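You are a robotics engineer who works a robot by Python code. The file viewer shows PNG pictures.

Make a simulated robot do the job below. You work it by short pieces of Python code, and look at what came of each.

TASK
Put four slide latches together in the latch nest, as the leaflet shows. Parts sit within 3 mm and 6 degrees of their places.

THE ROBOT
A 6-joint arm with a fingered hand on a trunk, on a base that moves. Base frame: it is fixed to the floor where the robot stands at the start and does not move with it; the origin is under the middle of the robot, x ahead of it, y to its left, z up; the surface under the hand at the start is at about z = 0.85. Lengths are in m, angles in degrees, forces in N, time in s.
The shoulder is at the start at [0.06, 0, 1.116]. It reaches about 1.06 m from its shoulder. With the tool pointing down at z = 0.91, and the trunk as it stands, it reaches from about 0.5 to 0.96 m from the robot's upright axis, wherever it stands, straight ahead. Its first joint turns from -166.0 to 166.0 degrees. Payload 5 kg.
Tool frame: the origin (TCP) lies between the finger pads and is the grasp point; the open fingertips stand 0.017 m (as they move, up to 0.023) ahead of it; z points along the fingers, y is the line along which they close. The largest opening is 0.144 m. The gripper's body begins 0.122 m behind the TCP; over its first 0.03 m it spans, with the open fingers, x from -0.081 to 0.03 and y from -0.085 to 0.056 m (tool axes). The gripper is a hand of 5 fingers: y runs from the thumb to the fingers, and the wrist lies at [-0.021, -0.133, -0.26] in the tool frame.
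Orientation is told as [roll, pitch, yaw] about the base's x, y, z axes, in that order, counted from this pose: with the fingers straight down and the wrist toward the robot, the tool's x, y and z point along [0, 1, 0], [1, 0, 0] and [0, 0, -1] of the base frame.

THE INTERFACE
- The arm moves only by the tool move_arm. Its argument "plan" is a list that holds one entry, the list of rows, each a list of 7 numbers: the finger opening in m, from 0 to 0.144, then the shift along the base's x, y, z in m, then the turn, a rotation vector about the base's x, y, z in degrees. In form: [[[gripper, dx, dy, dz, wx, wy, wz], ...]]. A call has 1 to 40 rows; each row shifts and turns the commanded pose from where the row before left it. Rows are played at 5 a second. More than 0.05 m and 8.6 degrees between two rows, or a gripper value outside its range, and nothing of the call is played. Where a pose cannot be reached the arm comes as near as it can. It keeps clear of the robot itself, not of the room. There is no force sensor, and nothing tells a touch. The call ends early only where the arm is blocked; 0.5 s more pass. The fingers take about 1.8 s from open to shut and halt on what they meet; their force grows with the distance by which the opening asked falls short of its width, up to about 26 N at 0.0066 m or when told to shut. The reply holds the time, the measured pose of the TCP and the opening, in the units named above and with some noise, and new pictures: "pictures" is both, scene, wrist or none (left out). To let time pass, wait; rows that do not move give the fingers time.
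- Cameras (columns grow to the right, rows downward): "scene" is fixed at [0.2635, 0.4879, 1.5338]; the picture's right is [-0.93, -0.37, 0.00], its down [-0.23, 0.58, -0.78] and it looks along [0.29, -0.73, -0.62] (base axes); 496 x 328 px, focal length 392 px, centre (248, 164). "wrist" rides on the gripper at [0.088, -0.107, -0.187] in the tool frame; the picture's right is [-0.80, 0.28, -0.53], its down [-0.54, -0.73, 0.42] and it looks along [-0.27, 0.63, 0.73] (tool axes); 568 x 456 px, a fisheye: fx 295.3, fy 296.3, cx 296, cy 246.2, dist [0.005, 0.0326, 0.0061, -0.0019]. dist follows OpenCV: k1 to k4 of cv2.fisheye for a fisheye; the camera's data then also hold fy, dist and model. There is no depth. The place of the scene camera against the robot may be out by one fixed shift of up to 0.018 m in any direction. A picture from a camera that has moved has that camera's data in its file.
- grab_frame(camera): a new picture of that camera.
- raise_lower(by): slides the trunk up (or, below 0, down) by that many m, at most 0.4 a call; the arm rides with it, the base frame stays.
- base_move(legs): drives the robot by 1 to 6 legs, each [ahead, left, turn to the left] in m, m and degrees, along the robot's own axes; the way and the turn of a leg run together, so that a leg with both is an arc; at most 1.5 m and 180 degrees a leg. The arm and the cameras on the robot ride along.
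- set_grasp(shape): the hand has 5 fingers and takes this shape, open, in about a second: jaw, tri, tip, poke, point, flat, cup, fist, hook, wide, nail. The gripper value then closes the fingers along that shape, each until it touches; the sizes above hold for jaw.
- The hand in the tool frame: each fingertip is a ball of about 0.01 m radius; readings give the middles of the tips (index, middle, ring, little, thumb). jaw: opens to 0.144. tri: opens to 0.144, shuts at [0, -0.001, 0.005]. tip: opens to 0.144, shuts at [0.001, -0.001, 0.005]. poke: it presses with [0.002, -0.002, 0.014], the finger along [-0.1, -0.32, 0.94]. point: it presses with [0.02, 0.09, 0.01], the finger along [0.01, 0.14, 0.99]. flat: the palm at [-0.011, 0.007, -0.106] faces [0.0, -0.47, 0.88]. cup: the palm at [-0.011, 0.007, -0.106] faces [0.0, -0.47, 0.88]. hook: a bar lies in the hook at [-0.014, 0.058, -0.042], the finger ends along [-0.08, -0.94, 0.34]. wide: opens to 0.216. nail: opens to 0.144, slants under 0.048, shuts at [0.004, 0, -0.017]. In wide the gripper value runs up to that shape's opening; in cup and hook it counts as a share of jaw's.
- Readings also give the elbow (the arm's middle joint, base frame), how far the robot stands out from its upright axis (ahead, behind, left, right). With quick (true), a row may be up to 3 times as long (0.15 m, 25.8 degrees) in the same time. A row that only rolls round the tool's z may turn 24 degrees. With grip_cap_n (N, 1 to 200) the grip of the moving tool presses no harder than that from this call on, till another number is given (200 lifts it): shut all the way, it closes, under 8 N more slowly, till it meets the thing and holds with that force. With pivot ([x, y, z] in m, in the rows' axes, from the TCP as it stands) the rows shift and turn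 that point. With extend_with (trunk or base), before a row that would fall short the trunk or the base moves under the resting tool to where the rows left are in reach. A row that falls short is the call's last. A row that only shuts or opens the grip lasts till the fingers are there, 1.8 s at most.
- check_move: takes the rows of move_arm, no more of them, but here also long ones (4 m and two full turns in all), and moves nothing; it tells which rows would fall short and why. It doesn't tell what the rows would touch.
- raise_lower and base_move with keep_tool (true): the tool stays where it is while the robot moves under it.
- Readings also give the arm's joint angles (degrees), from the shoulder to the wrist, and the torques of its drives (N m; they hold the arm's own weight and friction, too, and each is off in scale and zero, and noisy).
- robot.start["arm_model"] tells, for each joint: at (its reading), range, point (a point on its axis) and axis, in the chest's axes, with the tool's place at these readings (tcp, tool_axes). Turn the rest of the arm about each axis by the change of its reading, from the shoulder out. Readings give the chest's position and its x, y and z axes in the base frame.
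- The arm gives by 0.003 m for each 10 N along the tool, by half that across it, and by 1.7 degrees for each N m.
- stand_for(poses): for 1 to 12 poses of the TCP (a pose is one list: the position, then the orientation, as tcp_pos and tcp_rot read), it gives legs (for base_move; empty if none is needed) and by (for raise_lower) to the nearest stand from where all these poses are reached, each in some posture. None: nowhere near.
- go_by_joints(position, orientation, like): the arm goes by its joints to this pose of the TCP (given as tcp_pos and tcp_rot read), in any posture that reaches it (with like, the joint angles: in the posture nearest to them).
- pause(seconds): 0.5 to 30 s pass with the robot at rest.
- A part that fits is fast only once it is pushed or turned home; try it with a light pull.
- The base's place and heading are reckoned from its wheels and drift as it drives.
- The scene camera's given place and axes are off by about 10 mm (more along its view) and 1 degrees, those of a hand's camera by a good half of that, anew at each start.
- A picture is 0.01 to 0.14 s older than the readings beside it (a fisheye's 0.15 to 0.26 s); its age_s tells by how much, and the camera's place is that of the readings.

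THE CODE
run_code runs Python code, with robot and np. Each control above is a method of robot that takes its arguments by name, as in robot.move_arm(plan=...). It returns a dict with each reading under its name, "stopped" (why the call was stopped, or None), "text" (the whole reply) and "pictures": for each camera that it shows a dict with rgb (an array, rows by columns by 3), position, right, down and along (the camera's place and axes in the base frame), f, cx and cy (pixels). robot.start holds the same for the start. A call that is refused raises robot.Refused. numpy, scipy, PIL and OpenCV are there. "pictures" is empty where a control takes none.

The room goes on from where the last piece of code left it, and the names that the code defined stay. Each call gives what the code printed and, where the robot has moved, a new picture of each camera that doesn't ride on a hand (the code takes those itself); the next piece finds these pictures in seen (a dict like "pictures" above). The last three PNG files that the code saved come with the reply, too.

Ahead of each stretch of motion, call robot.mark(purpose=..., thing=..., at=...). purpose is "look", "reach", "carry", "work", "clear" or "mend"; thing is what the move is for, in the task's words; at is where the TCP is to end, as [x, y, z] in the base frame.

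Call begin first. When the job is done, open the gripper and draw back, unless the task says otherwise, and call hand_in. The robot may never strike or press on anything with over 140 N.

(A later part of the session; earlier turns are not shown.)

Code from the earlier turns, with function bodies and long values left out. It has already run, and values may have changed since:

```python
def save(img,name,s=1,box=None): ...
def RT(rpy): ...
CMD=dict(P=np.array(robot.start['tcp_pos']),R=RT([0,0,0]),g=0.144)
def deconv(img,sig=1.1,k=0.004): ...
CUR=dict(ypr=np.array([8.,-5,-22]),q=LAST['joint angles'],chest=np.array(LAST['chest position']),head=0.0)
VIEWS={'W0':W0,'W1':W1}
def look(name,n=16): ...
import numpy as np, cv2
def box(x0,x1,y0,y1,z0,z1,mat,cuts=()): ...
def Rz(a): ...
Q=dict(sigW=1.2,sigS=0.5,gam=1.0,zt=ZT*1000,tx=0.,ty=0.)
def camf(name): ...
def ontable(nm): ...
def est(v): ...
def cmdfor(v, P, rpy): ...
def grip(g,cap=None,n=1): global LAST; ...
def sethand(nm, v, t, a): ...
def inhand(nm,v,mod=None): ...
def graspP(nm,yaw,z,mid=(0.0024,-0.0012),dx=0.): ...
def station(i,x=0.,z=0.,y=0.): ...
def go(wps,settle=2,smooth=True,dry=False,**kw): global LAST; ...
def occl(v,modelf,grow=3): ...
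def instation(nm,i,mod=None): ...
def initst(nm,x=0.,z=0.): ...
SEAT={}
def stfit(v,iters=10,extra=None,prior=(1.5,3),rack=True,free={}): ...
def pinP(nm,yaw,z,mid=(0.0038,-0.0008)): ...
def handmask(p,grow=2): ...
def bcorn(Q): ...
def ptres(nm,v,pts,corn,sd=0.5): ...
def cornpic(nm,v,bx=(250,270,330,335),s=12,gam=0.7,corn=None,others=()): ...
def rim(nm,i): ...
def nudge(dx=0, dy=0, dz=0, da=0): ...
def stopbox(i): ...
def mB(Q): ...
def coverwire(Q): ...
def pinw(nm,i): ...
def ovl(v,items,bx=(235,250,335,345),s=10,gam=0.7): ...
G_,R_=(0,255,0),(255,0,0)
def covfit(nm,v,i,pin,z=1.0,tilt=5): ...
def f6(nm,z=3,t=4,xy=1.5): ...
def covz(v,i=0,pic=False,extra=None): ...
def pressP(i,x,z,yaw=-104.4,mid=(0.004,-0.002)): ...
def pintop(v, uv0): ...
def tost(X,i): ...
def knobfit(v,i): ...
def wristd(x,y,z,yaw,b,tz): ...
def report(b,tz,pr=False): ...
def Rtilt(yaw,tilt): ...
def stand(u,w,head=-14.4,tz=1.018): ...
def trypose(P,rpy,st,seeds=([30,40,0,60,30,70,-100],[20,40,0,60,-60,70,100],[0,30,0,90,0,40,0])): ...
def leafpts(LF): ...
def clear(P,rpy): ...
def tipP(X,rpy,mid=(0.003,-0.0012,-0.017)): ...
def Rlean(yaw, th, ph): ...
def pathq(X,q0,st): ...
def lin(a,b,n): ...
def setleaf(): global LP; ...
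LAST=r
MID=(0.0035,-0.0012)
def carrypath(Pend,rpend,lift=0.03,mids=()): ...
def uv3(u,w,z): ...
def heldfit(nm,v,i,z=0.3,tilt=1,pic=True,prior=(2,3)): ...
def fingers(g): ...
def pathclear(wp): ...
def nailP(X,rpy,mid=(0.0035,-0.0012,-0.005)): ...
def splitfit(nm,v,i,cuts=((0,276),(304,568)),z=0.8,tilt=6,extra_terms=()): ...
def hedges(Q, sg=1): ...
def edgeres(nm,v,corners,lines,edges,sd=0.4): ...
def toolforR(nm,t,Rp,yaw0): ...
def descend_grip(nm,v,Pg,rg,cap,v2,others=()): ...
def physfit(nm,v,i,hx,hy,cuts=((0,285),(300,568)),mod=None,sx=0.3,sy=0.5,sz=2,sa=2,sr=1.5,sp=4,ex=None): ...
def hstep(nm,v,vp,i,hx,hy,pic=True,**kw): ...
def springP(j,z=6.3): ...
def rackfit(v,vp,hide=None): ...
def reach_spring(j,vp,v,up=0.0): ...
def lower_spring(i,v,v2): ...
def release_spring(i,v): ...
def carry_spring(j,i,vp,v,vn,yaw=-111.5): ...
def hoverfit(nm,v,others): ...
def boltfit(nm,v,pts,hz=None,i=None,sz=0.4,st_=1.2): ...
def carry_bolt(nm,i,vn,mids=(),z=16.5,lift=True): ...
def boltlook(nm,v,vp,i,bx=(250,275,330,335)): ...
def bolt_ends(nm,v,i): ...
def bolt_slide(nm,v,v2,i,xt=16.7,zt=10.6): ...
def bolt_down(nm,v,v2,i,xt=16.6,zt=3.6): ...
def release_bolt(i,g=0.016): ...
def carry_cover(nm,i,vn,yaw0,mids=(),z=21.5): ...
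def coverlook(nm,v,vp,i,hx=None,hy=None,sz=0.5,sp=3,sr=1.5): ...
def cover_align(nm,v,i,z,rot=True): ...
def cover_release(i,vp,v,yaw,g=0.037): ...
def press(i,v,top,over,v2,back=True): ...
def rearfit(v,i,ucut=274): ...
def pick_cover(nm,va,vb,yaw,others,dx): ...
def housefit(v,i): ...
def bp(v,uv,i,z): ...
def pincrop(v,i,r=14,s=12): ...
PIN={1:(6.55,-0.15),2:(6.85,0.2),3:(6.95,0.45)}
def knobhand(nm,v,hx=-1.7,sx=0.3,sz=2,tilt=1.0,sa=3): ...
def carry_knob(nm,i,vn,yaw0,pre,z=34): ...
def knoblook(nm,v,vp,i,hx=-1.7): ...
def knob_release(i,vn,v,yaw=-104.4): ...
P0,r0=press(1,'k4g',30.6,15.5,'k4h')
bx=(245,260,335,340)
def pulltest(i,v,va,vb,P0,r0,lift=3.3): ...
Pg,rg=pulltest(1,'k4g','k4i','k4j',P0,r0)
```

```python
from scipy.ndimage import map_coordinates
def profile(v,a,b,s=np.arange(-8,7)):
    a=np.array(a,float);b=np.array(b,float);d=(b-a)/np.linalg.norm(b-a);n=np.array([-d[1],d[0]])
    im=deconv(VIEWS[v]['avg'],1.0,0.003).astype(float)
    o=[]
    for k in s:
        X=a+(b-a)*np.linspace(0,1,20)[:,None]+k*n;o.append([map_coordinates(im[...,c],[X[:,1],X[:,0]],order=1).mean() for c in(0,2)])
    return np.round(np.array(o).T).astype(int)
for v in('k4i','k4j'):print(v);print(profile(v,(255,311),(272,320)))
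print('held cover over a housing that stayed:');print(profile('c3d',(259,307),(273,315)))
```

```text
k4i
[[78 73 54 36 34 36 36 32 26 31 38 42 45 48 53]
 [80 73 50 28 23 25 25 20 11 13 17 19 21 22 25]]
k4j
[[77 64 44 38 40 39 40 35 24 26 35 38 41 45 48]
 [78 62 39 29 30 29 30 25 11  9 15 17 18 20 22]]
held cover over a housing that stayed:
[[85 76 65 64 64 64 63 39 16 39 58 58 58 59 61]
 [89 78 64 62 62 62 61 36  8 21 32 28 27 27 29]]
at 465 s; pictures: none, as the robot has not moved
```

```python
robot.mark(purpose='clear',thing='latch 2, set back and let go',at=[float(x) for x in Pg+[0,0,0.03]])
go([(Pg-[0,0,0.0003],rg,None,0.002)],settle=1)
grip(0.026)
yaw=Q['K3a']-90
Pk=graspP('K3',yaw,0.8455,MID)
Ph,rh=cmdfor('k2a',Pk+[0,0,0.024],[0,0,yaw]);print(Ph,rh)
wp=[(Pg+[0,0,0.018],rg,None,0.007),(Pg+[0.005,0,0.045],rg,0.030,0.02),(Ph+[-0.03,-0.02,0.045],rh,0.030,0.04),(Ph,rh,0.030,0.015)]
go(wp,dry=True);pathclear(wp)
robot.mark(purpose='reach',thing='knob for latch 3',at=[float(x) for x in Pk])
go(wp,settle=2)
im=hoverfit('K3','k3a',());save(ovl('k3a',[(ontable('K3'),G_)],(250,275,310,335),11),'a.png');save(VIEWS['k3a']['avg'].astype(np.uint8),'b.png')
```

```text
t 465.8 cmd [ 0.5293 -0.1223  0.8772] tcp [0.5271, -0.1229, 0.8766] [0.6, 0.3, -104.4] open 0.0124 tips [0.0039, 0.016, -0.0165] [0.0035, -0.0177, -0.0178] tq [-1.58, -21.58, -1.25, -14.5, -1.07, 1.42, -0.52] None
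t 467.5 tcp [0.5271, -0.1228, 0.8765] [0.6, 0.3, -104.4] open 0.0257 tips [0.0037, 0.0241, -0.0161] [0.0036, -0.0238, -0.0182] tq [-2.0, -21.07, -0.64, -14.88, -1.11, 1.4, -0.39]
[0.82341921 0.10721343 0.86608202] [  0.26969627   0.08243588 -62.39342143]
rows 22 err 0.0 max step [1. 5. 0. 9. 2. 2. 6.] min [-55.   9.   0.  34. -72. 100.  69.] max [-52.  63.   0. 116. -53. 111. 120.] end [-55.  63.   0.  34. -72. 111.  69.]
leaflet [((171, 'idx1'), 19), ((171, 'idx1'), 20), ((172, 'idx1'), 18)] last ((171, 'idx1'), 20)
t 472.8 cmd [0.8234 0.1072 0.8661] tcp [0.8208, 0.1062, 0.8646] [0.3, -0.2, -62.9] open 0.0283 tips [0.0032, 0.0252, -0.0156] [0.0029, -0.026, -0.0183] tq [-0.58, -40.13, -0.46, -18.72, -2.23, -0.27, -0.47] None
k3a tool by camera [0.8206 0.1076 0.8652] [  0.51  -0.13 -62.95]
k3a.0=0.97(0.46) k3a.1=-3.55(0.52) k3a.2=0.82(0.87) k3a.3=-0.85(1.99) k3a.4=-0.56(1.92) k3a.5=0.04(2.18)
it 12 rms [('k3a:K3', 3.1)]
[0.823  0.1048 0.8667] [  0.5   -0.18 -62.93]
K3x=823.19(0.12) K3y=110.58(0.13) K3a=27.77(0.67)
it 2 rms [('k3a:K3', 3.0)]
at 473 s; pictures: scene, a.png, b.png
```

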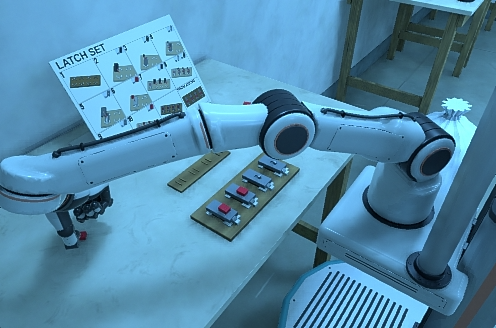

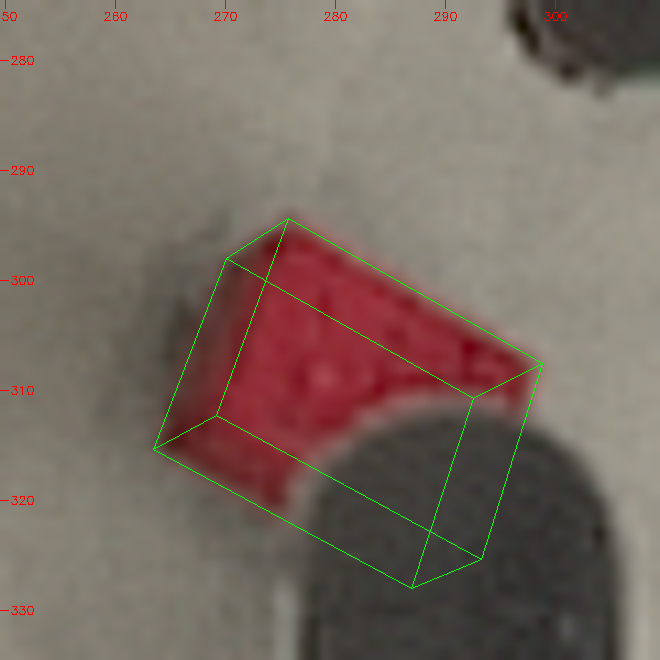

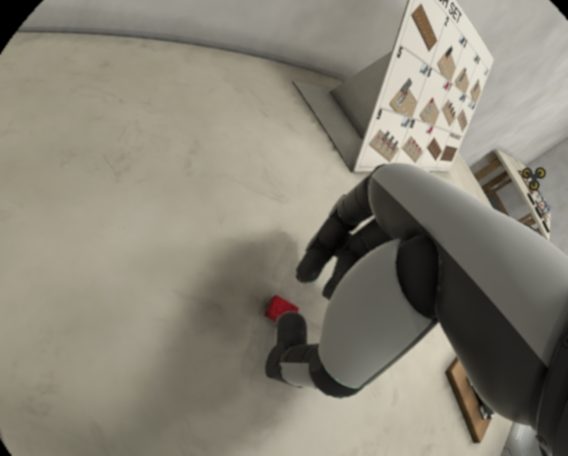

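```python
def pick_knob(nm,va,vb,yaw,others=()):
    descend_grip(nm,va,graspP(nm,yaw,0.8463,(0.0035,-0.0016)),[0,0,yaw],10,vb,others)
    sethand(nm,vb,[Q[nm+'x'],Q[nm+'y'],850],Q[nm+'a']);print([round(Q[nm+'h'+k],2) for k in 'xyzrpa'])
    t=knobhand(nm,vb,sz=1,tilt=0.5)
    save(np.hstack([ovl(vb,[],(265,265,325,325),11),ovl(vb,[(inhand(nm,vb),G_)],(265,265,325,325),11)]),'a.png')
    assert LAST['opening']>0.009
pick_knob('K3','k3a','k3b',Q['K3a']-90)
```

```text
t 474.0 cmd [0.8213 0.1099 0.8457] tcp [0.8189, 0.1091, 0.8459] [-0.4, -0.2, -61.9] open 0.0284 tips [0.0039, 0.0249, -0.0161] [0.0029, -0.026, -0.0183] tq [-0.47, -41.16, -0.28, -18.4, -2.1, -0.27, -0.45] None
t 475.5 tcp [0.8203, 0.1096, 0.8452] [-0.4, -0.2, -61.9] open 0.0131 tips [0.0042, 0.0155, -0.0161] [0.0032, -0.0196, -0.018] tq [-0.74, -41.15, -0.28, -18.27, -2.15, -0.25, -0.51]
k3b tool by camera [0.8198 0.1106 0.845 ] [-3.400e-01 -2.000e-02 -6.194e+01]
est [0.8223 0.1079 0.8465] [ -0.35  -0.07 -61.92] wanted [0.8208 0.1075 0.8463]
[-1.96, 2.0, 3.51, 0.08, -0.35, 89.69]
K3hx=-1.62(0.27) K3hy=3.90(0.33) K3hz=4.01(0.51) K3ha=90.83(1.29) K3hr=0.12(0.49) K3hp=-0.32(0.49)
it 6 rms [('k3b:K3', 3.6)]
at 476 s; pictures: scene, a.png
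```

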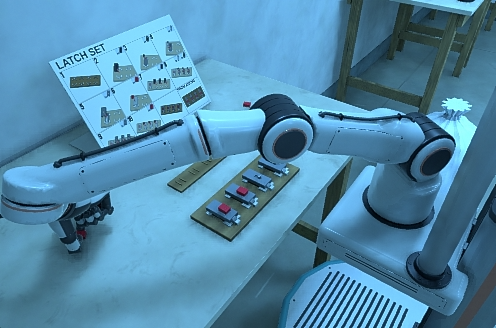

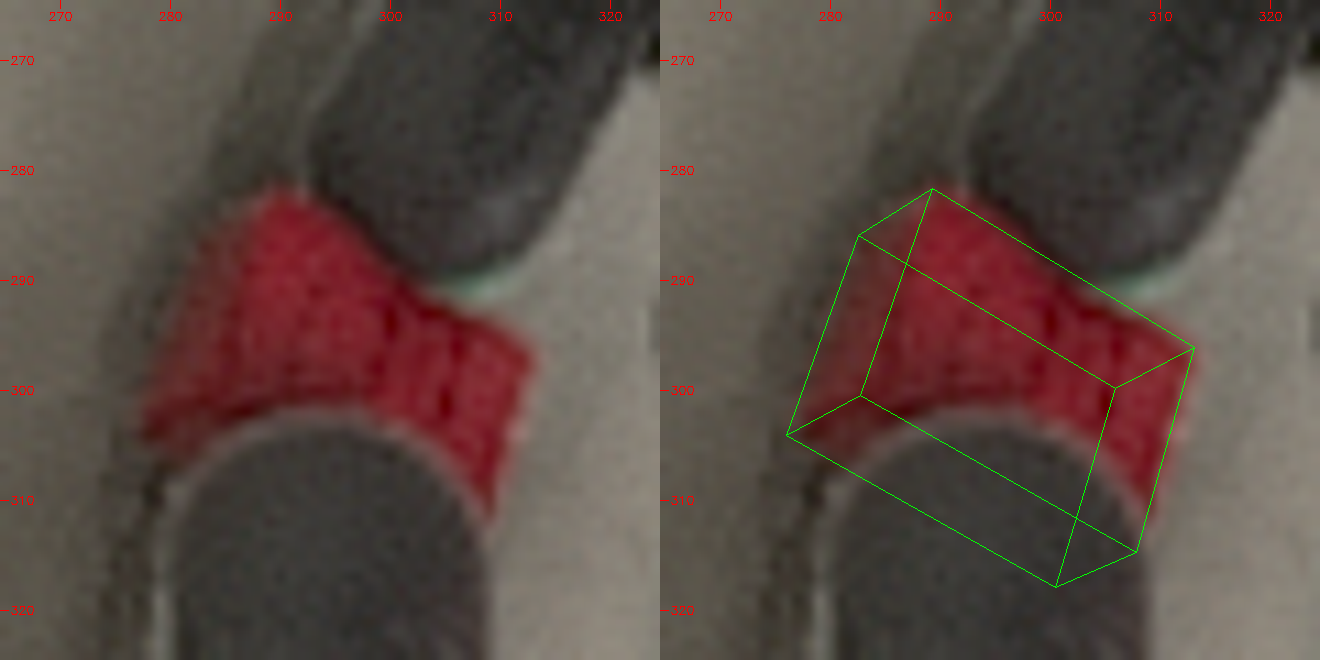

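```python
Pc=CMD['P'].copy();rc=CUR['ypr'].copy()
Q['K3hr']=0;Q['K3hp']=0;Q['K3ha']=90.5
carry_knob('K3',2,'c2i',-104.4,[(Pc+[0,0,0.014],rc,None,0.008),(Pc+[-0.008,-0.008,0.04],rc,None,0.02),(Pc+[-0.06,-0.06,0.07],rc+[0,0,-8],None,0.04)],z=32)
d=knoblook('K3','k3c','c2i',2)
```

```text
[ 0.518  -0.1897  0.8869] [ 0.4  0.5 75.7]
rows 38 err 0.0 max step [ 4.  7.  0. 11. 11. 10. 16.] min [ -55.  -12.    0.   36.  -71.   22. -130.] max [ -5.  63.   0. 137.  33. 110.  81.] end [  -5.   -8.    0.  137.   26.   67. -130.]
leaflet [((168, 'idx1'), 0), ((169, 'idx1'), 1), ((170, 'idx1'), 2)] last ((296, 'littlek'), 30)
t 484.2 cmd [ 0.518  -0.1897  0.8869] tcp [0.5174, -0.1893, 0.8866] [0.7, 0.3, 75.5] open 0.0114 tips [0.0042, 0.0155, -0.0161] [0.0028, -0.0191, -0.0179] tq [-1.11, -14.37, -0.67, -16.49, 2.16, 1.78, -0.43] None
k3c tool by camera [ 0.5177 -0.1903  0.8865] [ 0.73  0.22 75.42]
k3c.0=1.88(0.11) k3c.1=1.89(0.09) k3c.2=-1.25(0.06) k3c.3=-4.57(0.32) k3c.4=-0.83(0.38) k3c.5=-2.53(0.24)
it 14 rms [('k3c:N', 5.1), ('k3c:R', 7.1)]
est [ 0.5192 -0.1914  0.8879] [ 8.600e-01 -5.000e-02  7.543e+01]
part in station 3 xyz [ 5.96  1.15 30.93] rpy [-0.06 -0.86  0.31]
K3hx=-1.79(0.27) K3hy=4.18(0.27) K3hz=3.22(0.54) K3ha=90.28(0.84) K3hr=-0.09(0.94) K3hp=-2.94(1.27)
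it 8 rms [('k3c:K3', 4.3)]
part in station 3 xyz [ 6.26  1.33 30.15] rpy [-0.14 -3.8   0.1 ]
pin (6.85, 0.2) tool [ 2.12 -0.45 26.86] cmd [ 3.72 -1.81 25.87]
at 484 s; pictures: scene, a.png
```

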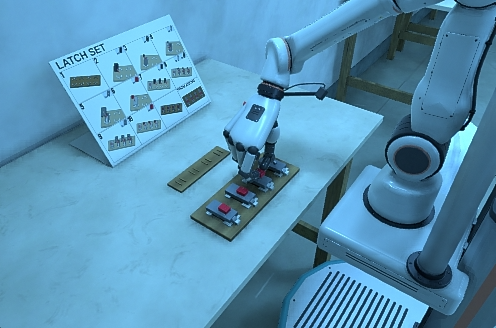

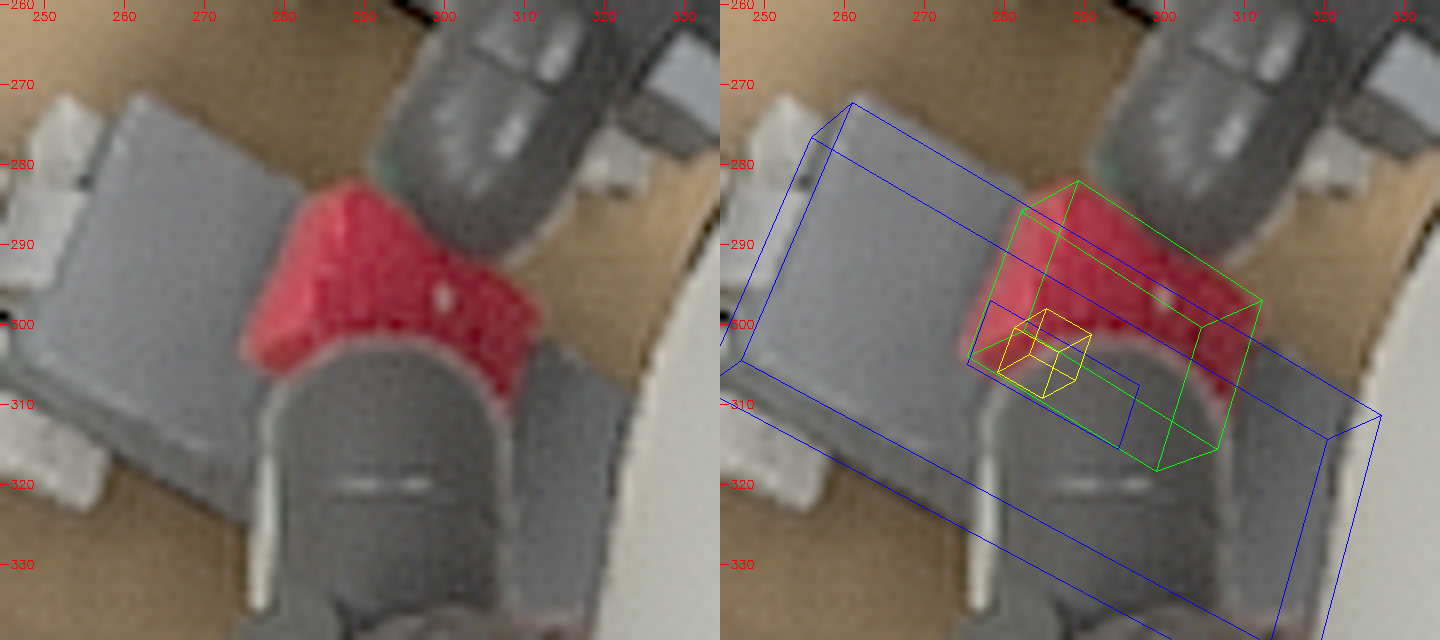

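```python
P,r=nudge(0.4,-0.6,-3.6,0);r=r+[-0.8,0,0];P1=P.copy();P1[2]=CMD['P'][2]-0.001
go([(P1,r,None,0.002),(P,r,None,0.0025)],settle=2)
d=knoblook('K3','k3d','k3c',2)
```

```text
t 485.7 cmd [ 0.5178 -0.189   0.8833] tcp [0.5166, -0.1895, 0.8826] [-0.4, 0.0, 75.5] open 0.0113 tips [0.0042, 0.0155, -0.0161] [0.0028, -0.0191, -0.0179] tq [-1.19, -14.59, -0.46, -16.35, 2.08, 1.79, -0.45] None
k3d tool by camera [ 0.5182 -0.1902  0.884 ] [-0.34  0.15 75.4 ]
k3d.0=0.82(0.10) k3d.1=1.72(0.08) k3d.2=-0.21(0.06) k3d.3=-5.09(0.31) k3d.4=-1.55(0.37) k3d.5=-2.01(0.24)
it 11 rms [('k3d:N', 5.2), ('k3d:R', 7.5)]
est [ 0.5193 -0.1906  0.8844] [-0.25 -0.16 75.43]
part in station 3 xyz [ 6.46  0.48 26.54] rpy [-0.25 -2.69  0.11]
K3hx=-1.83(0.26) K3hy=4.17(0.29) K3hz=2.97(0.56) K3ha=89.85(0.93) K3hr=-0.34(0.95) K3hp=-4.49(1.40)
it 6 rms [('k3d:K3', 4.4)]
part in station 3 xyz [ 6.45  0.51 26.28] rpy [-0.51 -4.24 -0.32]
pin (6.85, 0.2) tool [ 2.26 -1.31 23.34] cmd [ 4.12 -2.41 22.27]
at 486 s; pictures: scene, a.png
```

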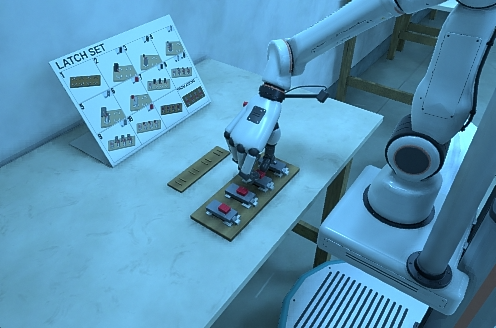

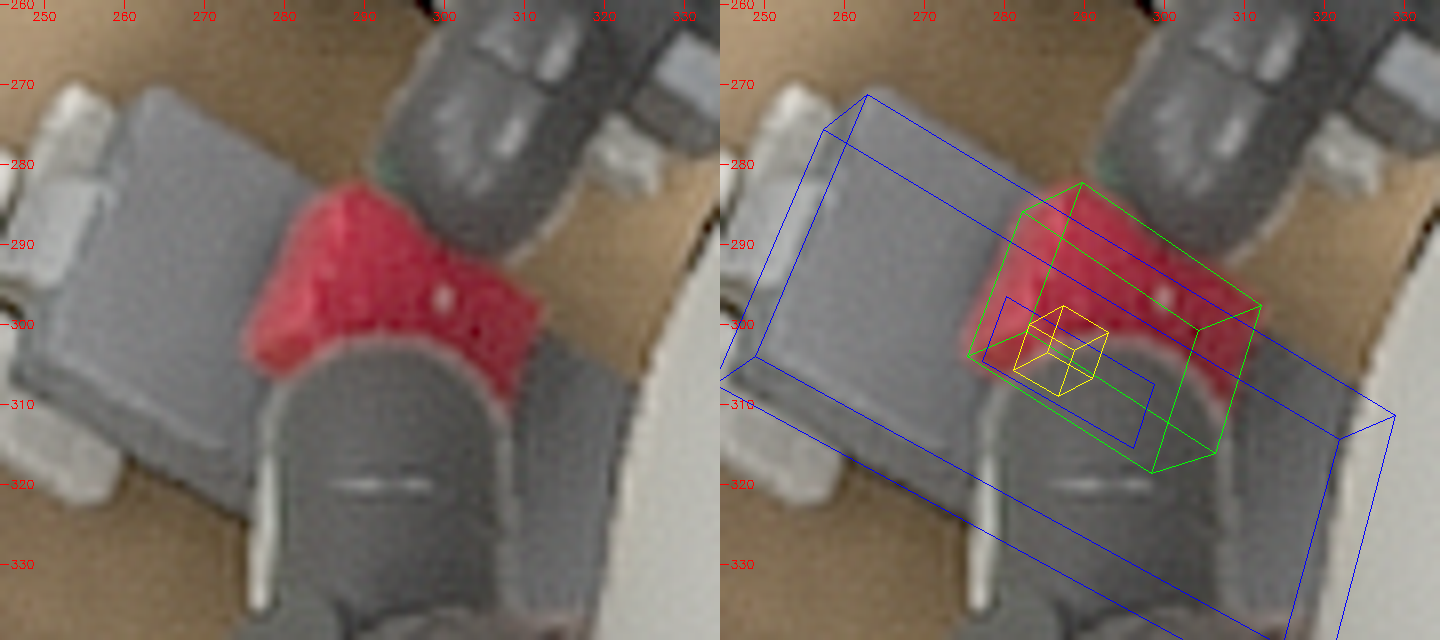

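```python
P1,r=nudge(0.1,-0.1,-2.0,0);P2,r=nudge(0.15,-0.15,-5.8,0)
go([(P1,r,None,0.001),(P2,r,None,0.002)],settle=2)
d=knoblook('K3','k3e','k3d',2)
```

```text
t 487.6 cmd [ 0.5177 -0.1888  0.8775] tcp [0.5163, -0.19, 0.8765] [-0.4, 0.1, 75.5] open 0.0117 tips [0.0042, 0.0155, -0.0161] [0.0031, -0.019, -0.018] tq [-1.25, -15.24, -0.74, -16.44, 2.2, 1.35, -0.54] None
k3e tool by camera [ 0.517  -0.1891  0.8782] [-0.39  0.22 75.44]
k3e.0=2.22(0.10) k3e.1=3.74(0.09) k3e.2=-0.33(0.06) k3e.3=-5.80(0.32) k3e.4=-0.53(0.36) k3e.5=-3.00(0.23)
it 12 rms [('k3e:N', 5.2), ('k3e:R', 7.2)]
est [ 0.5197 -0.1909  0.8784] [-0.21 -0.11 75.48]
part in station 3 xyz [ 5.96  0.79 20.35] rpy [-0.45 -4.28 -0.27]
K3hx=-1.77(0.27) K3hy=3.94(0.30) K3hz=2.41(0.53) K3ha=90.15(1.05) K3hr=-0.47(0.93) K3hp=-5.64(1.61)
it 8 rms [('k3e:K3', 3.9)]
part in station 3 xyz [ 5.73  0.73 19.79] rpy [-0.58 -5.43  0.03]
pin (6.85, 0.2) tool [ 1.78 -1.03 17.4 ] cmd [ 4.27 -2.56 16.47]
at 488 s; pictures: scene, a.png
```

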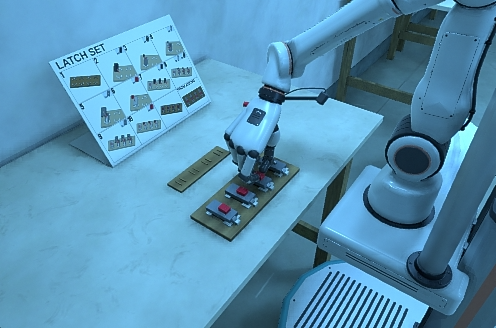

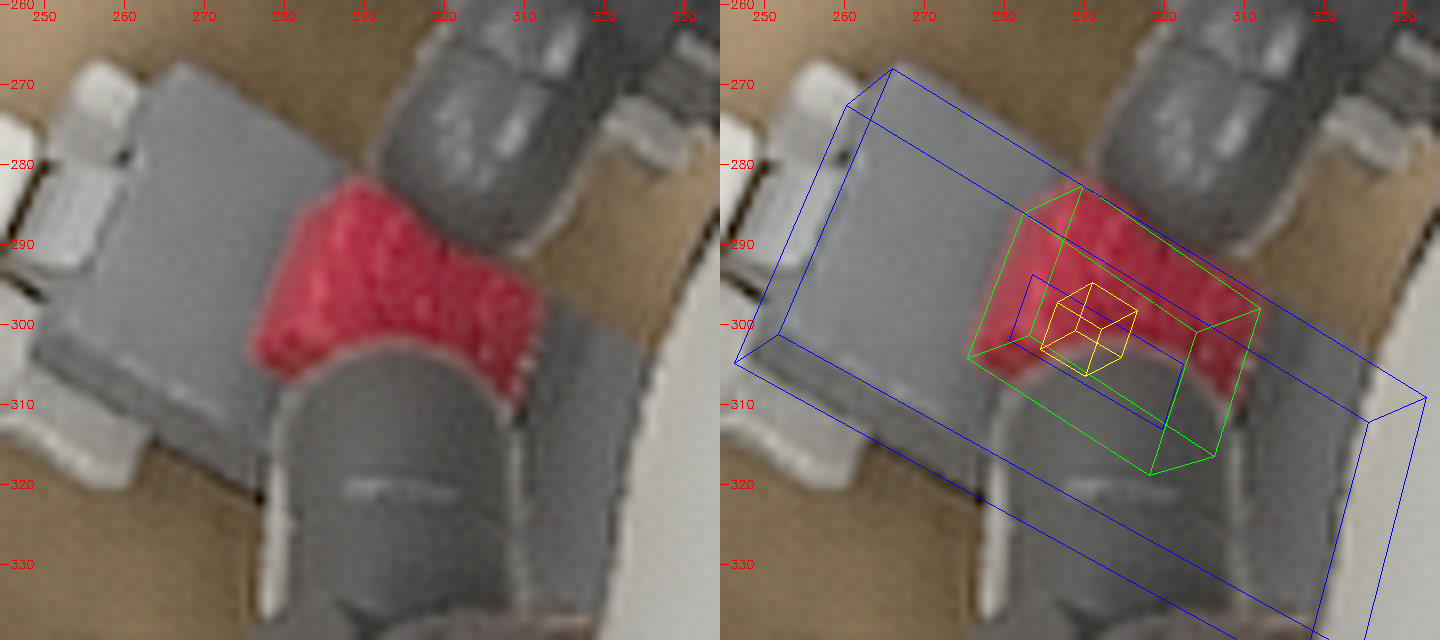

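```python
PIN[2]=(6.3,0.3)
knob_release(2,'k3d','k3f',yaw=75.45)
```

```text
t 489.1 tcp [0.5168, -0.1899, 0.8763] [-0.4, 0.0, 75.5] open 0.024 tips [0.0036, 0.0231, -0.0152] [0.0027, -0.0242, -0.0177] tq [-1.45, -14.84, -0.4, -15.89, 2.05, 1.83, -0.5]
t 490.5 cmd [ 0.5178 -0.1887  0.892 ] tcp [0.5167, -0.1882, 0.8917] [-0.1, 0.3, 75.5] open 0.0241 tips [0.0036, 0.0231, -0.0152] [0.0027, -0.0242, -0.0177] tq [-1.55, -13.44, -0.61, -17.27, 2.08, 1.8, -0.61] None
t 492.0 tcp [0.5168, -0.1883, 0.8916] [-0.1, 0.3, 75.5] open 0.0001 tips [0.0051, 0.0082, -0.0144] [0.0028, -0.0094, -0.017] tq [-1.28, -14.16, -0.58, -16.85, 2.06, 1.84, -0.52]
k3f tool by camera [ 0.5179 -0.1888  0.8916] [1.000e-02 5.600e-01 7.554e+01]
k3f.0=1.91(0.09) k3f.1=2.09(0.08) k3f.2=-0.54(0.05) k3f.3=-3.96(0.30) k3f.4=-2.69(0.32) k3f.5=-4.05(0.23)
it 8 rms [('k3f:N', 4.7), ('k3f:R', 4.4)]
est [ 0.5201 -0.1898  0.8926] [ 0.1   0.23 75.43]
Ks3x=6.18(0.29) Ks3y=0.08(0.28) Ks3z=22.22(0.68) Ks3a=0.98(1.61) Ks3p=-0.65(1.34)
it 6 rms [('k3f:k', 3.5)]
tool [ 1.7 -2.2 31.5] cmd [ 4.2 -2.8 31. ]
at 492 s; pictures: scene, a.png
```

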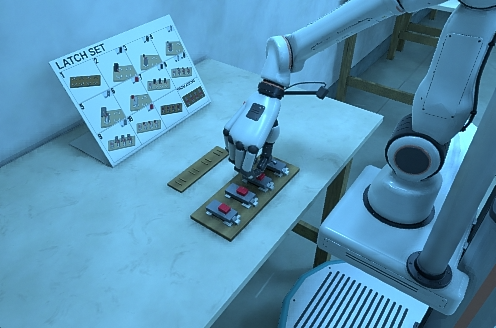

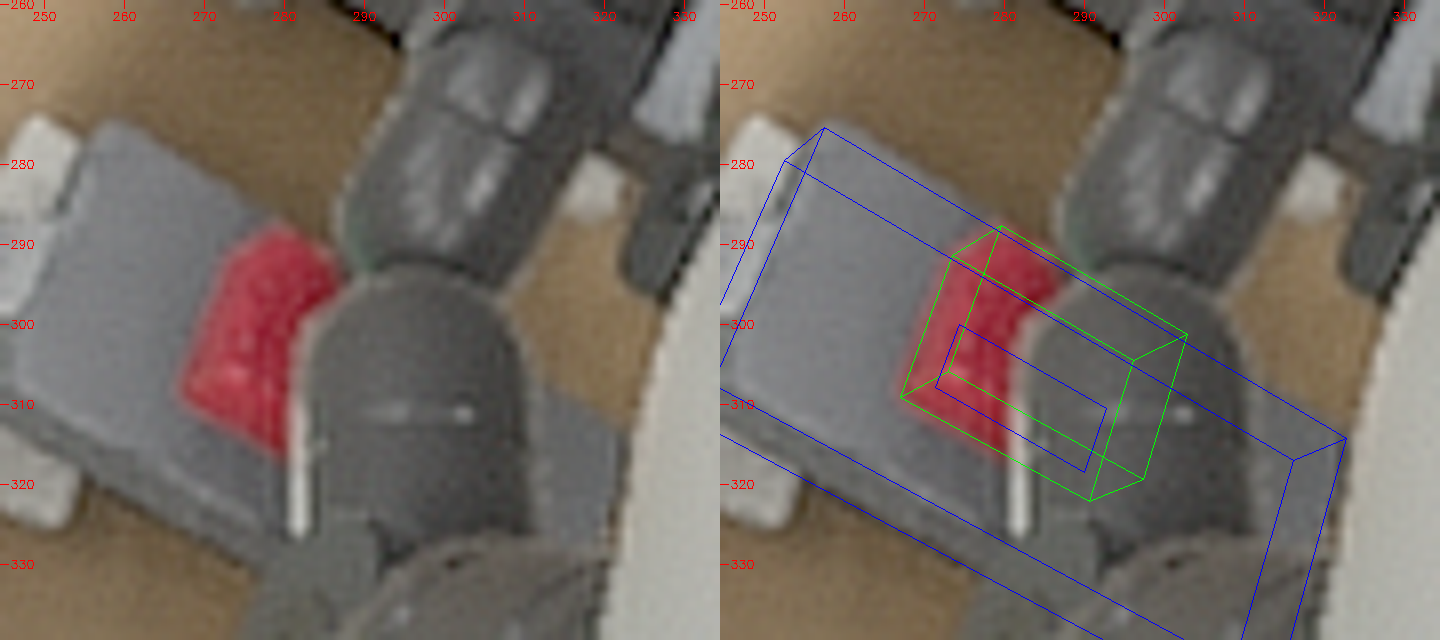

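```python
P0,r0=press(2,'k3f',30.6,15.5,'k3g')
t=knobfit('k3g',2)
bx=(245,260,335,340);save(np.hstack([ovl('k3g',[],bx,8,0.6),ovl('k3g',[(instation('Ks3',2),G_),(instation('Cs3',2,coverwire),(0,0,255))],bx,8,0.6)]),'a.png')
```

```text
t 494.2 cmd [ 0.5178 -0.1887  0.8712] tcp [0.5188, -0.1882, 0.8827] [0.0, 0.1, 75.2] open 0.0001 tips [0.0072, 0.0052, -0.0186] [0.0027, -0.0101, -0.0204] tq [-1.91, -4.96, -0.62, -6.86, -1.01, -0.9, -0.96] None
dtq [-0.6  9.2 -0.  10.  -3.1 -2.7 -0.4]
k3g tool by camera [ 0.5188 -0.1887  0.8847] [2.000e-02 2.600e-01 7.525e+01]
k3g.0=1.21(0.09) k3g.1=2.82(0.08) k3g.2=0.50(0.05) k3g.3=-4.49(0.28) k3g.4=-2.46(0.32) k3g.5=-4.61(0.22)
it 6 rms [('k3g:N', 5.2), ('k3g:R', 4.8)]
est [ 0.521  -0.1898  0.8842] [ 0.15 -0.09 75.14]
tool [ 0.8 -2.5 23.2] held back by 12.5 mm
Ks3x=5.81(0.35) Ks3y=0.08(0.28) Ks3z=22.44(0.79) Ks3a=3.36(1.74) Ks3p=-0.63(1.32)
it 10 rms [('k3g:k', 6.8)]
at 494 s; pictures: scene, a.png
```

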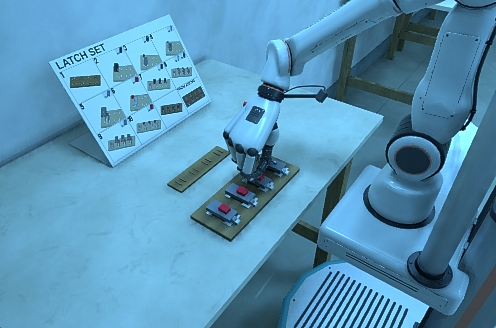

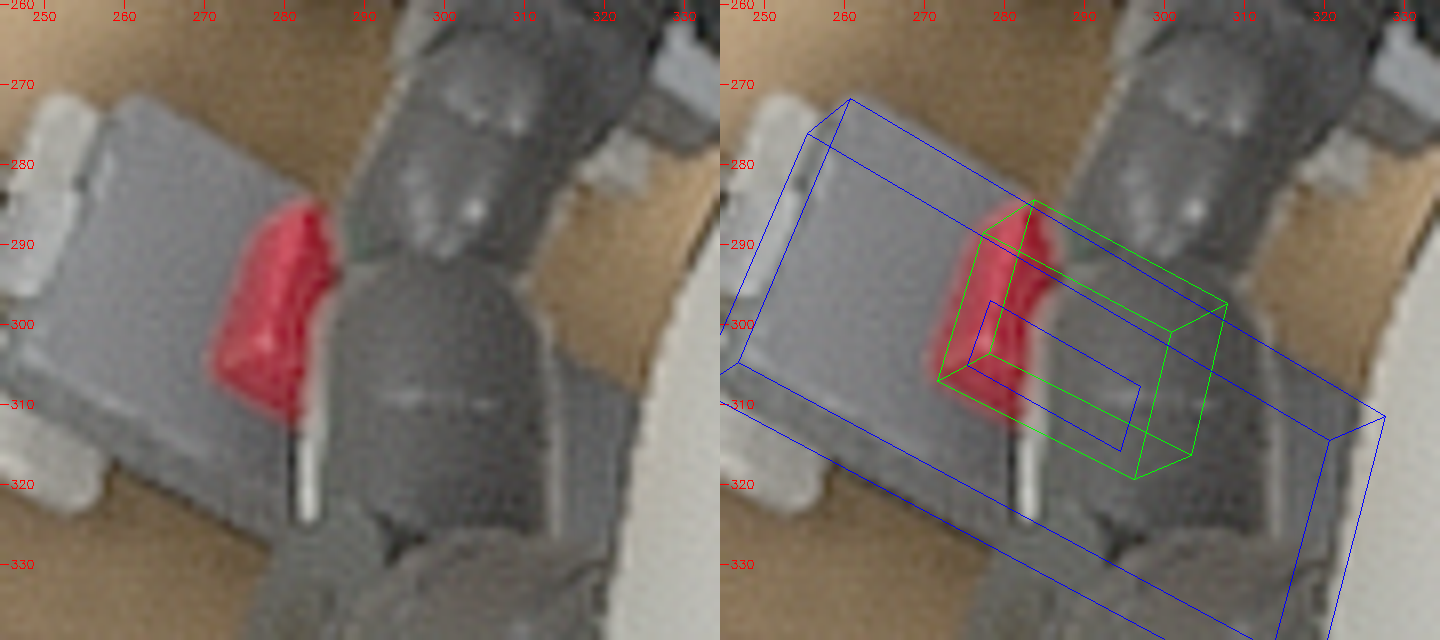

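```python
Q['Ks3x']=6.2;Q['Ks3y']=0.1;Q['Ks3z']=21.2;Q['Ks3a']=0
Pg,rg=pulltest(2,'k3f','k3h','k3i',P0,r0)
```

```text
t 495.5 cmd [ 0.5178 -0.1887  0.89  ] tcp [0.5174, -0.1884, 0.8885] [-0.1, 0.5, 75.3] open 0.0001 tips [0.0059, 0.0049, -0.017] [0.0023, -0.009, -0.0177] tq [-1.9, -14.5, -0.16, -16.37, 2.0, 1.77, -0.43] None
t 496.8 tcp [0.5175, -0.1884, 0.8882] [-0.1, 0.5, 75.4] open 0.025 tips [0.0046, 0.0237, -0.0159] [0.0031, -0.023, -0.0169] tq [-1.73, -14.21, -0.41, -17.08, 2.03, 1.73, -0.5]
t 498.2 cmd [ 0.5167 -0.189   0.8787] tcp [0.5168, -0.1898, 0.8771] [0.0, 0.5, 75.4] open 0.0251 tips [0.0046, 0.0237, -0.0159] [0.0031, -0.023, -0.0169] tq [-0.61, -13.73, -0.82, -17.21, 2.08, 1.87, -0.49] None
t 499.5 tcp [0.5168, -0.1899, 0.8771] [-0.1, 0.5, 75.4] open 0.0139 tips [0.0037, 0.0156, -0.0154] [0.0031, -0.0179, -0.018] tq [-1.04, -14.92, -0.64, -16.12, 2.05, 1.85, -0.49]
k3h tool by camera [ 0.517  -0.1907  0.8779] [-1.000e-02  5.400e-01  7.547e+01]
t 500.9 cmd [ 0.5167 -0.189   0.882 ] tcp [0.5151, -0.1895, 0.8807] [-0.1, 0.5, 75.4] open 0.0127 tips [0.0037, 0.0156, -0.0154] [0.0037, -0.018, -0.0189] tq [-1.21, -14.65, -0.44, -17.05, 2.16, 1.8, -0.47] None
k3i tool by camera [ 0.5172 -0.1899  0.882 ] [-0.15  0.5  75.5 ]
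k3h.0=2.56(0.10) k3h.1=1.19(0.08) k3h.2=-0.71(0.06) k3h.3=-4.40(0.30) k3h.4=-1.16(0.36) k3h.5=-3.49(0.24)
it 10 rms [('k3h:N', 4.9), ('k3h:R', 6.9)]
est [ 0.5191 -0.1909  0.8796] [ 0.14  0.25 75.43]
k3h tool [ 2.3 -0.9 18.6]
k3i.0=0.71(0.10) k3i.1=2.30(0.08) k3i.2=0.02(0.05) k3i.3=-4.90(0.31) k3i.4=0.13(0.35) k3i.5=-4.80(0.23)
it 8 rms [('k3i:N', 4.9), ('k3i:R', 7.1)]
est [ 0.518  -0.1907  0.8816] [ 0.11  0.21 75.45]
k3i tool [ 3.4 -0.9 20.5]
at 501 s; pictures: scene, a.png, b.png
```

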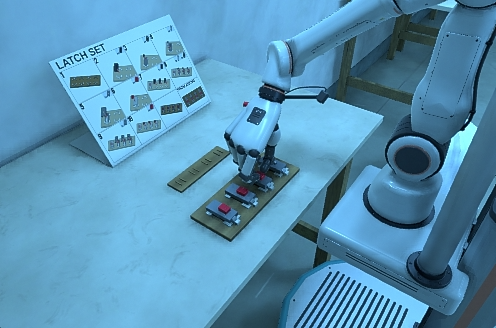

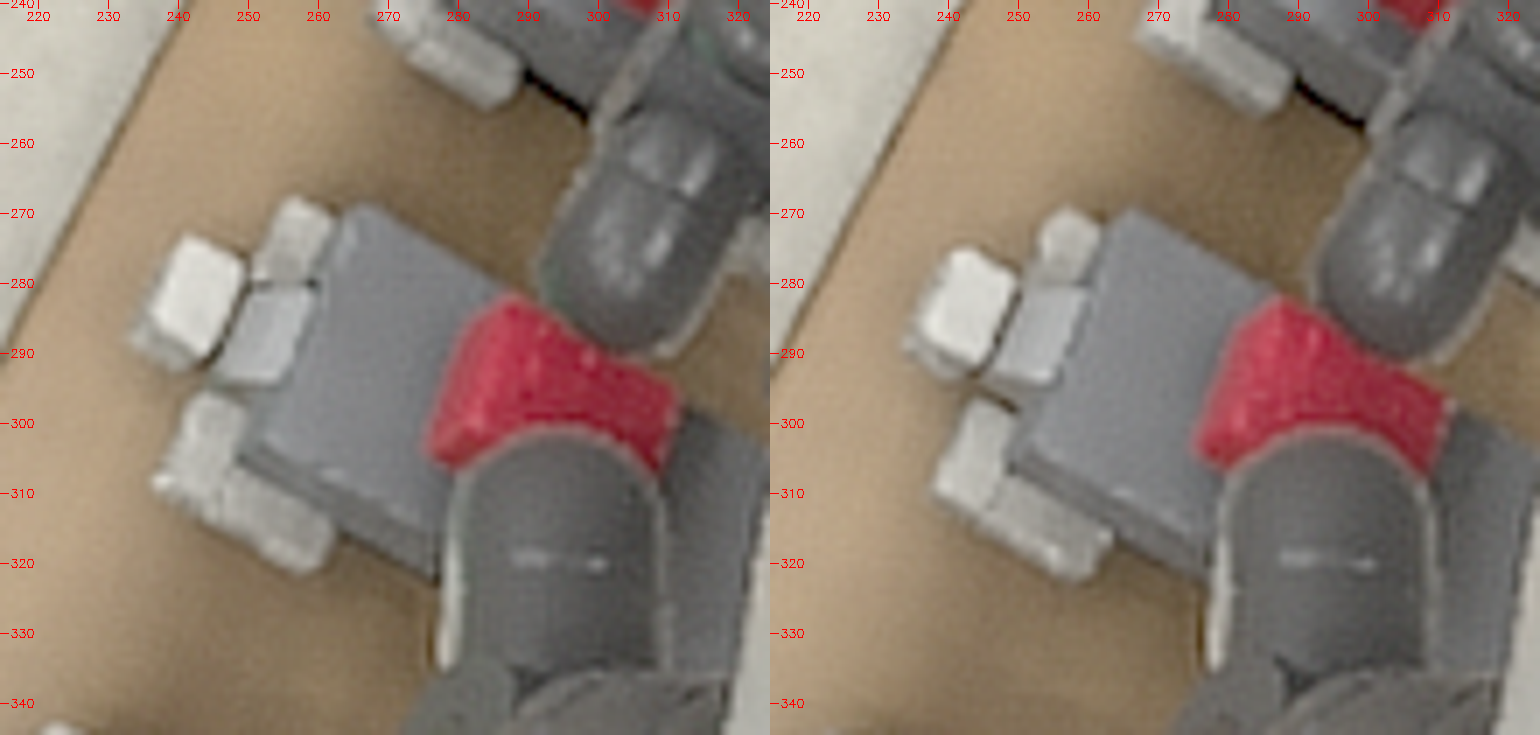

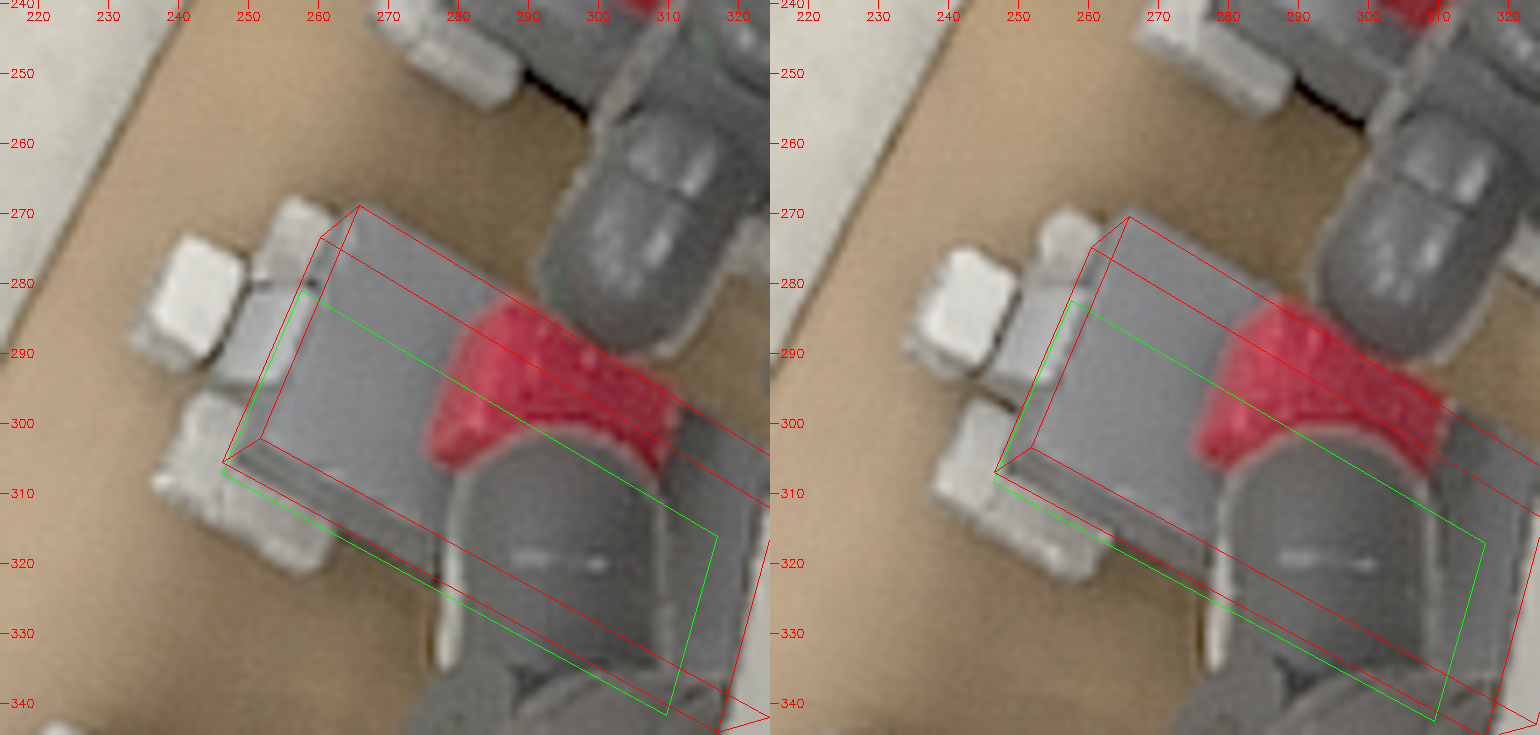

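```python
go([(Pg+[0,0,0.0055],rg,None,0.002)],settle=2)
w='k3j';look(w,16);camf(w)
for j in range(6):Q[w+'.%d'%j]=Q['k3i.%d'%j]
stfit(w,prior=(2,3),extra=occl(w,instation('Cs3',2),4));print(w,'tool',np.round(tost(est(w)[0],2),1))
bx=(228,258,300,330);save(np.hstack([ovl(w,[],bx,10,0.55) for w in('k3h','k3j')]),'a.png')
for v in('k3h','k3i','k3j'):print(v);print(profile(v,(265,318),(274,322.5)))
```

```text
t 502.2 cmd [ 0.5167 -0.189   0.8842] tcp [0.515, -0.1897, 0.8835] [-0.1, 0.5, 75.4] open 0.0127 tips [0.0037, 0.0156, -0.0154] [0.0037, -0.018, -0.0189] tq [-1.54, -14.54, -0.19, -17.43, 2.14, 1.87, -0.42] None
k3j tool by camera [ 0.5172 -0.1903  0.8841] [-0.17  0.41 75.42]
k3j.0=1.34(0.10) k3j.1=2.01(0.09) k3j.2=-0.39(0.06) k3j.3=-4.63(0.31) k3j.4=0.32(0.35) k3j.5=-3.18(0.23)
it 10 rms [('k3j:N', 5.2), ('k3j:R', 7.3)]
est [ 0.5184 -0.1911  0.8844] [3.000e-02 1.600e-01 7.544e+01]
k3j tool [ 3.  -0.5 23.4]
k3h
[[65 59 50 51 53 54 45 37 45 51 51 52 54 57 61]
 [64 56 46 45 48 48 36 21 23 24 23 23 24 26 28]]
k3i
[[69 72 63 52 51 55 53 42 40 48 51 52 52 55 60]
 [70 72 61 48 46 49 45 30 21 23 24 24 23 24 28]]
k3j
[[70 72 63 55 55 58 55 44 42 48 51 52 54 56 60]
 [71 71 60 50 50 53 48 32 22 23 22 23 23 24 27]]
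at 502 s; pictures: scene, a.png
```

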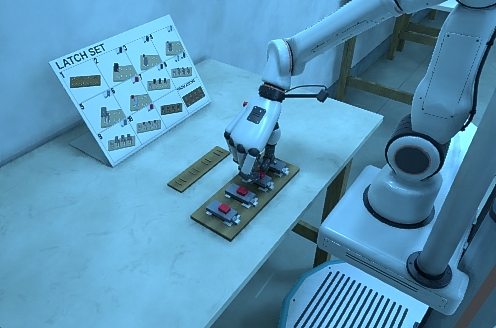

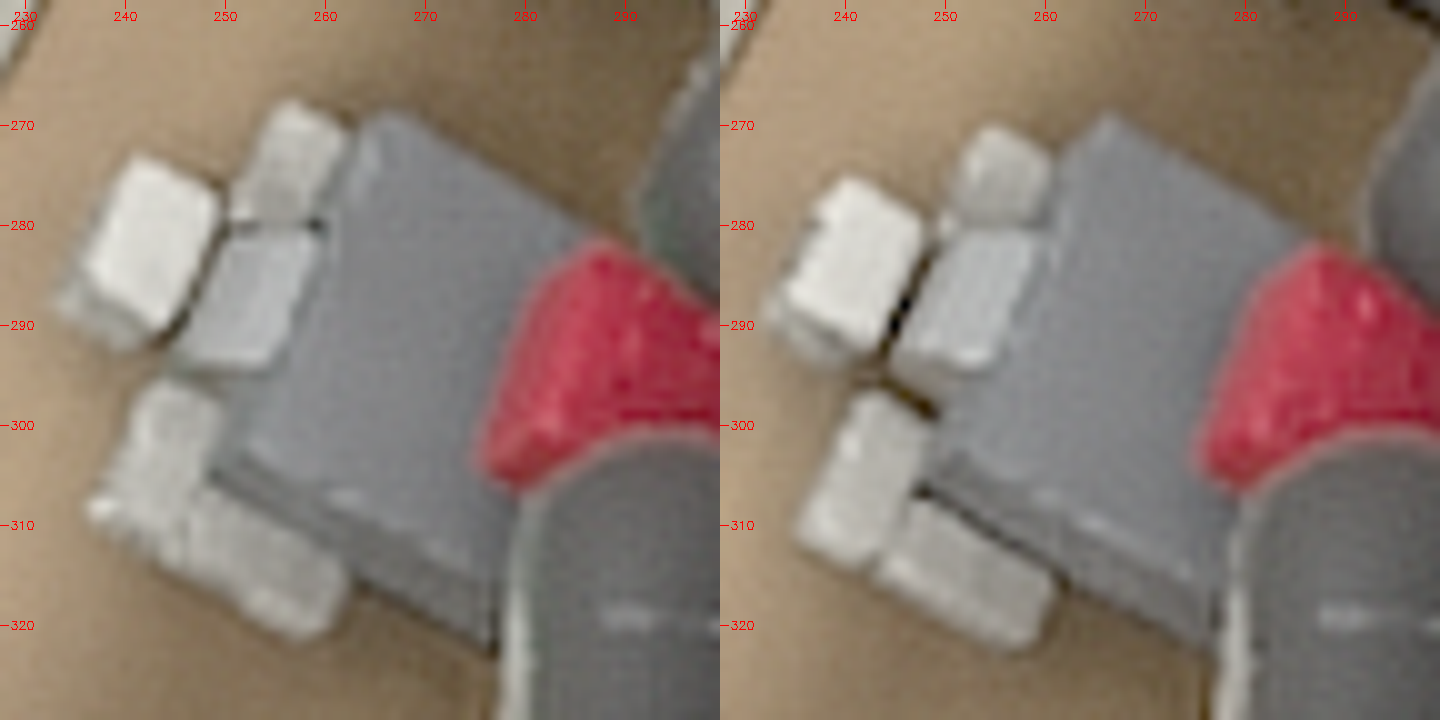

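```python
robot.mark(purpose='clear',thing='latch 3, set back and let go',at=[float(x) for x in Pg+[0,0,0.03]])
go([(Pg-[0,0,0.0008],rg,None,0.002)],settle=1)
w='k3k';look(w,10);camf(w)
for j in range(6):Q[w+'.%d'%j]=Q['k3h.%d'%j]
stfit(w,prior=(2,3),extra=occl(w,instation('Cs3',2),4));print(w,'tool',np.round(tost(est(w)[0],2),1))
save(np.hstack([ovl(w,[],bx,10,0.55) for w in('k3h','k3k')]),'b.png')
assert tost(est('k3k')[0],2)[2]<19.6
grip(0.026)
yaw=Q['K1a']-90
Pk=graspP('K1',yaw,0.8455,MID)
Ph,rh=cmdfor('b1a',Pk+[0,0,0.024],[0,0,yaw]);print(Ph,rh,np.round(VIEWS['b1a']['cmd'][1]))
wp=[(Pg+[0,0,0.018],rg,None,0.007),(Pg+[0.005,0,0.05],rg,0.030,0.02),(np.array([0.66,-0.33,0.935]),np.array([0,0,-5.]),0.030,0.04),(Ph+[0,0.02,0.04],rh,0.030,0.04),(Ph,rh,0.030,0.015)]
go(wp,dry=True);pathclear(wp)
```

```text
t 503.7 cmd [ 0.5167 -0.189   0.8779] tcp [0.516, -0.1894, 0.8791] [-0.1, 0.5, 75.3] open 0.0128 tips [0.0037, 0.0156, -0.0154] [0.0029, -0.0179, -0.0184] tq [-1.42, -14.33, -0.65, -15.24, 1.64, 1.73, -0.48] None
k3k tool by camera [ 0.5177 -0.189   0.8785] [-7.000e-02  4.600e-01  7.536e+01]
k3k.0=1.75(0.10) k3k.1=2.33(0.09) k3k.2=-1.17(0.06) k3k.3=-4.72(0.32) k3k.4=0.47(0.38) k3k.5=-2.52(0.24)
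it 10 rms [('k3k:N', 5.0), ('k3k:R', 7.2)]
est [ 0.519  -0.1905  0.8794] [ 0.12  0.22 75.41]
k3k tool [ 2.5 -1.3 18.4]
t 505.2 tcp [0.5158, -0.1894, 0.8771] [-0.1, 0.5, 75.4] open 0.0274 tips [0.0025, 0.0235, -0.0161] [0.0031, -0.0247, -0.0177] tq [-0.81, -13.96, -0.61, -16.14, 2.07, 1.83, -0.55]
[ 0.68688698 -0.54700671  0.86907046] [  0.16400095   0.29344627 -83.06916365] [  0.   0. -98.]
rows 37 err 0.0 max step [ 2.  3.  0.  4.  9.  5. 14.] min [  -6.  -13.    0.  108.  -62.   25. -131.] max [  3.  18.   0. 137.  31.  71.  83.] end [  3.  18.   0. 109. -62.  55.  83.]
leaflet [((113, 'thb0'), 30), ((114, 'thb0'), 29), ((117, 'idx0'), 23)] last ((113, 'thb0'), 30)
at 505 s; pictures: scene, b.png
```

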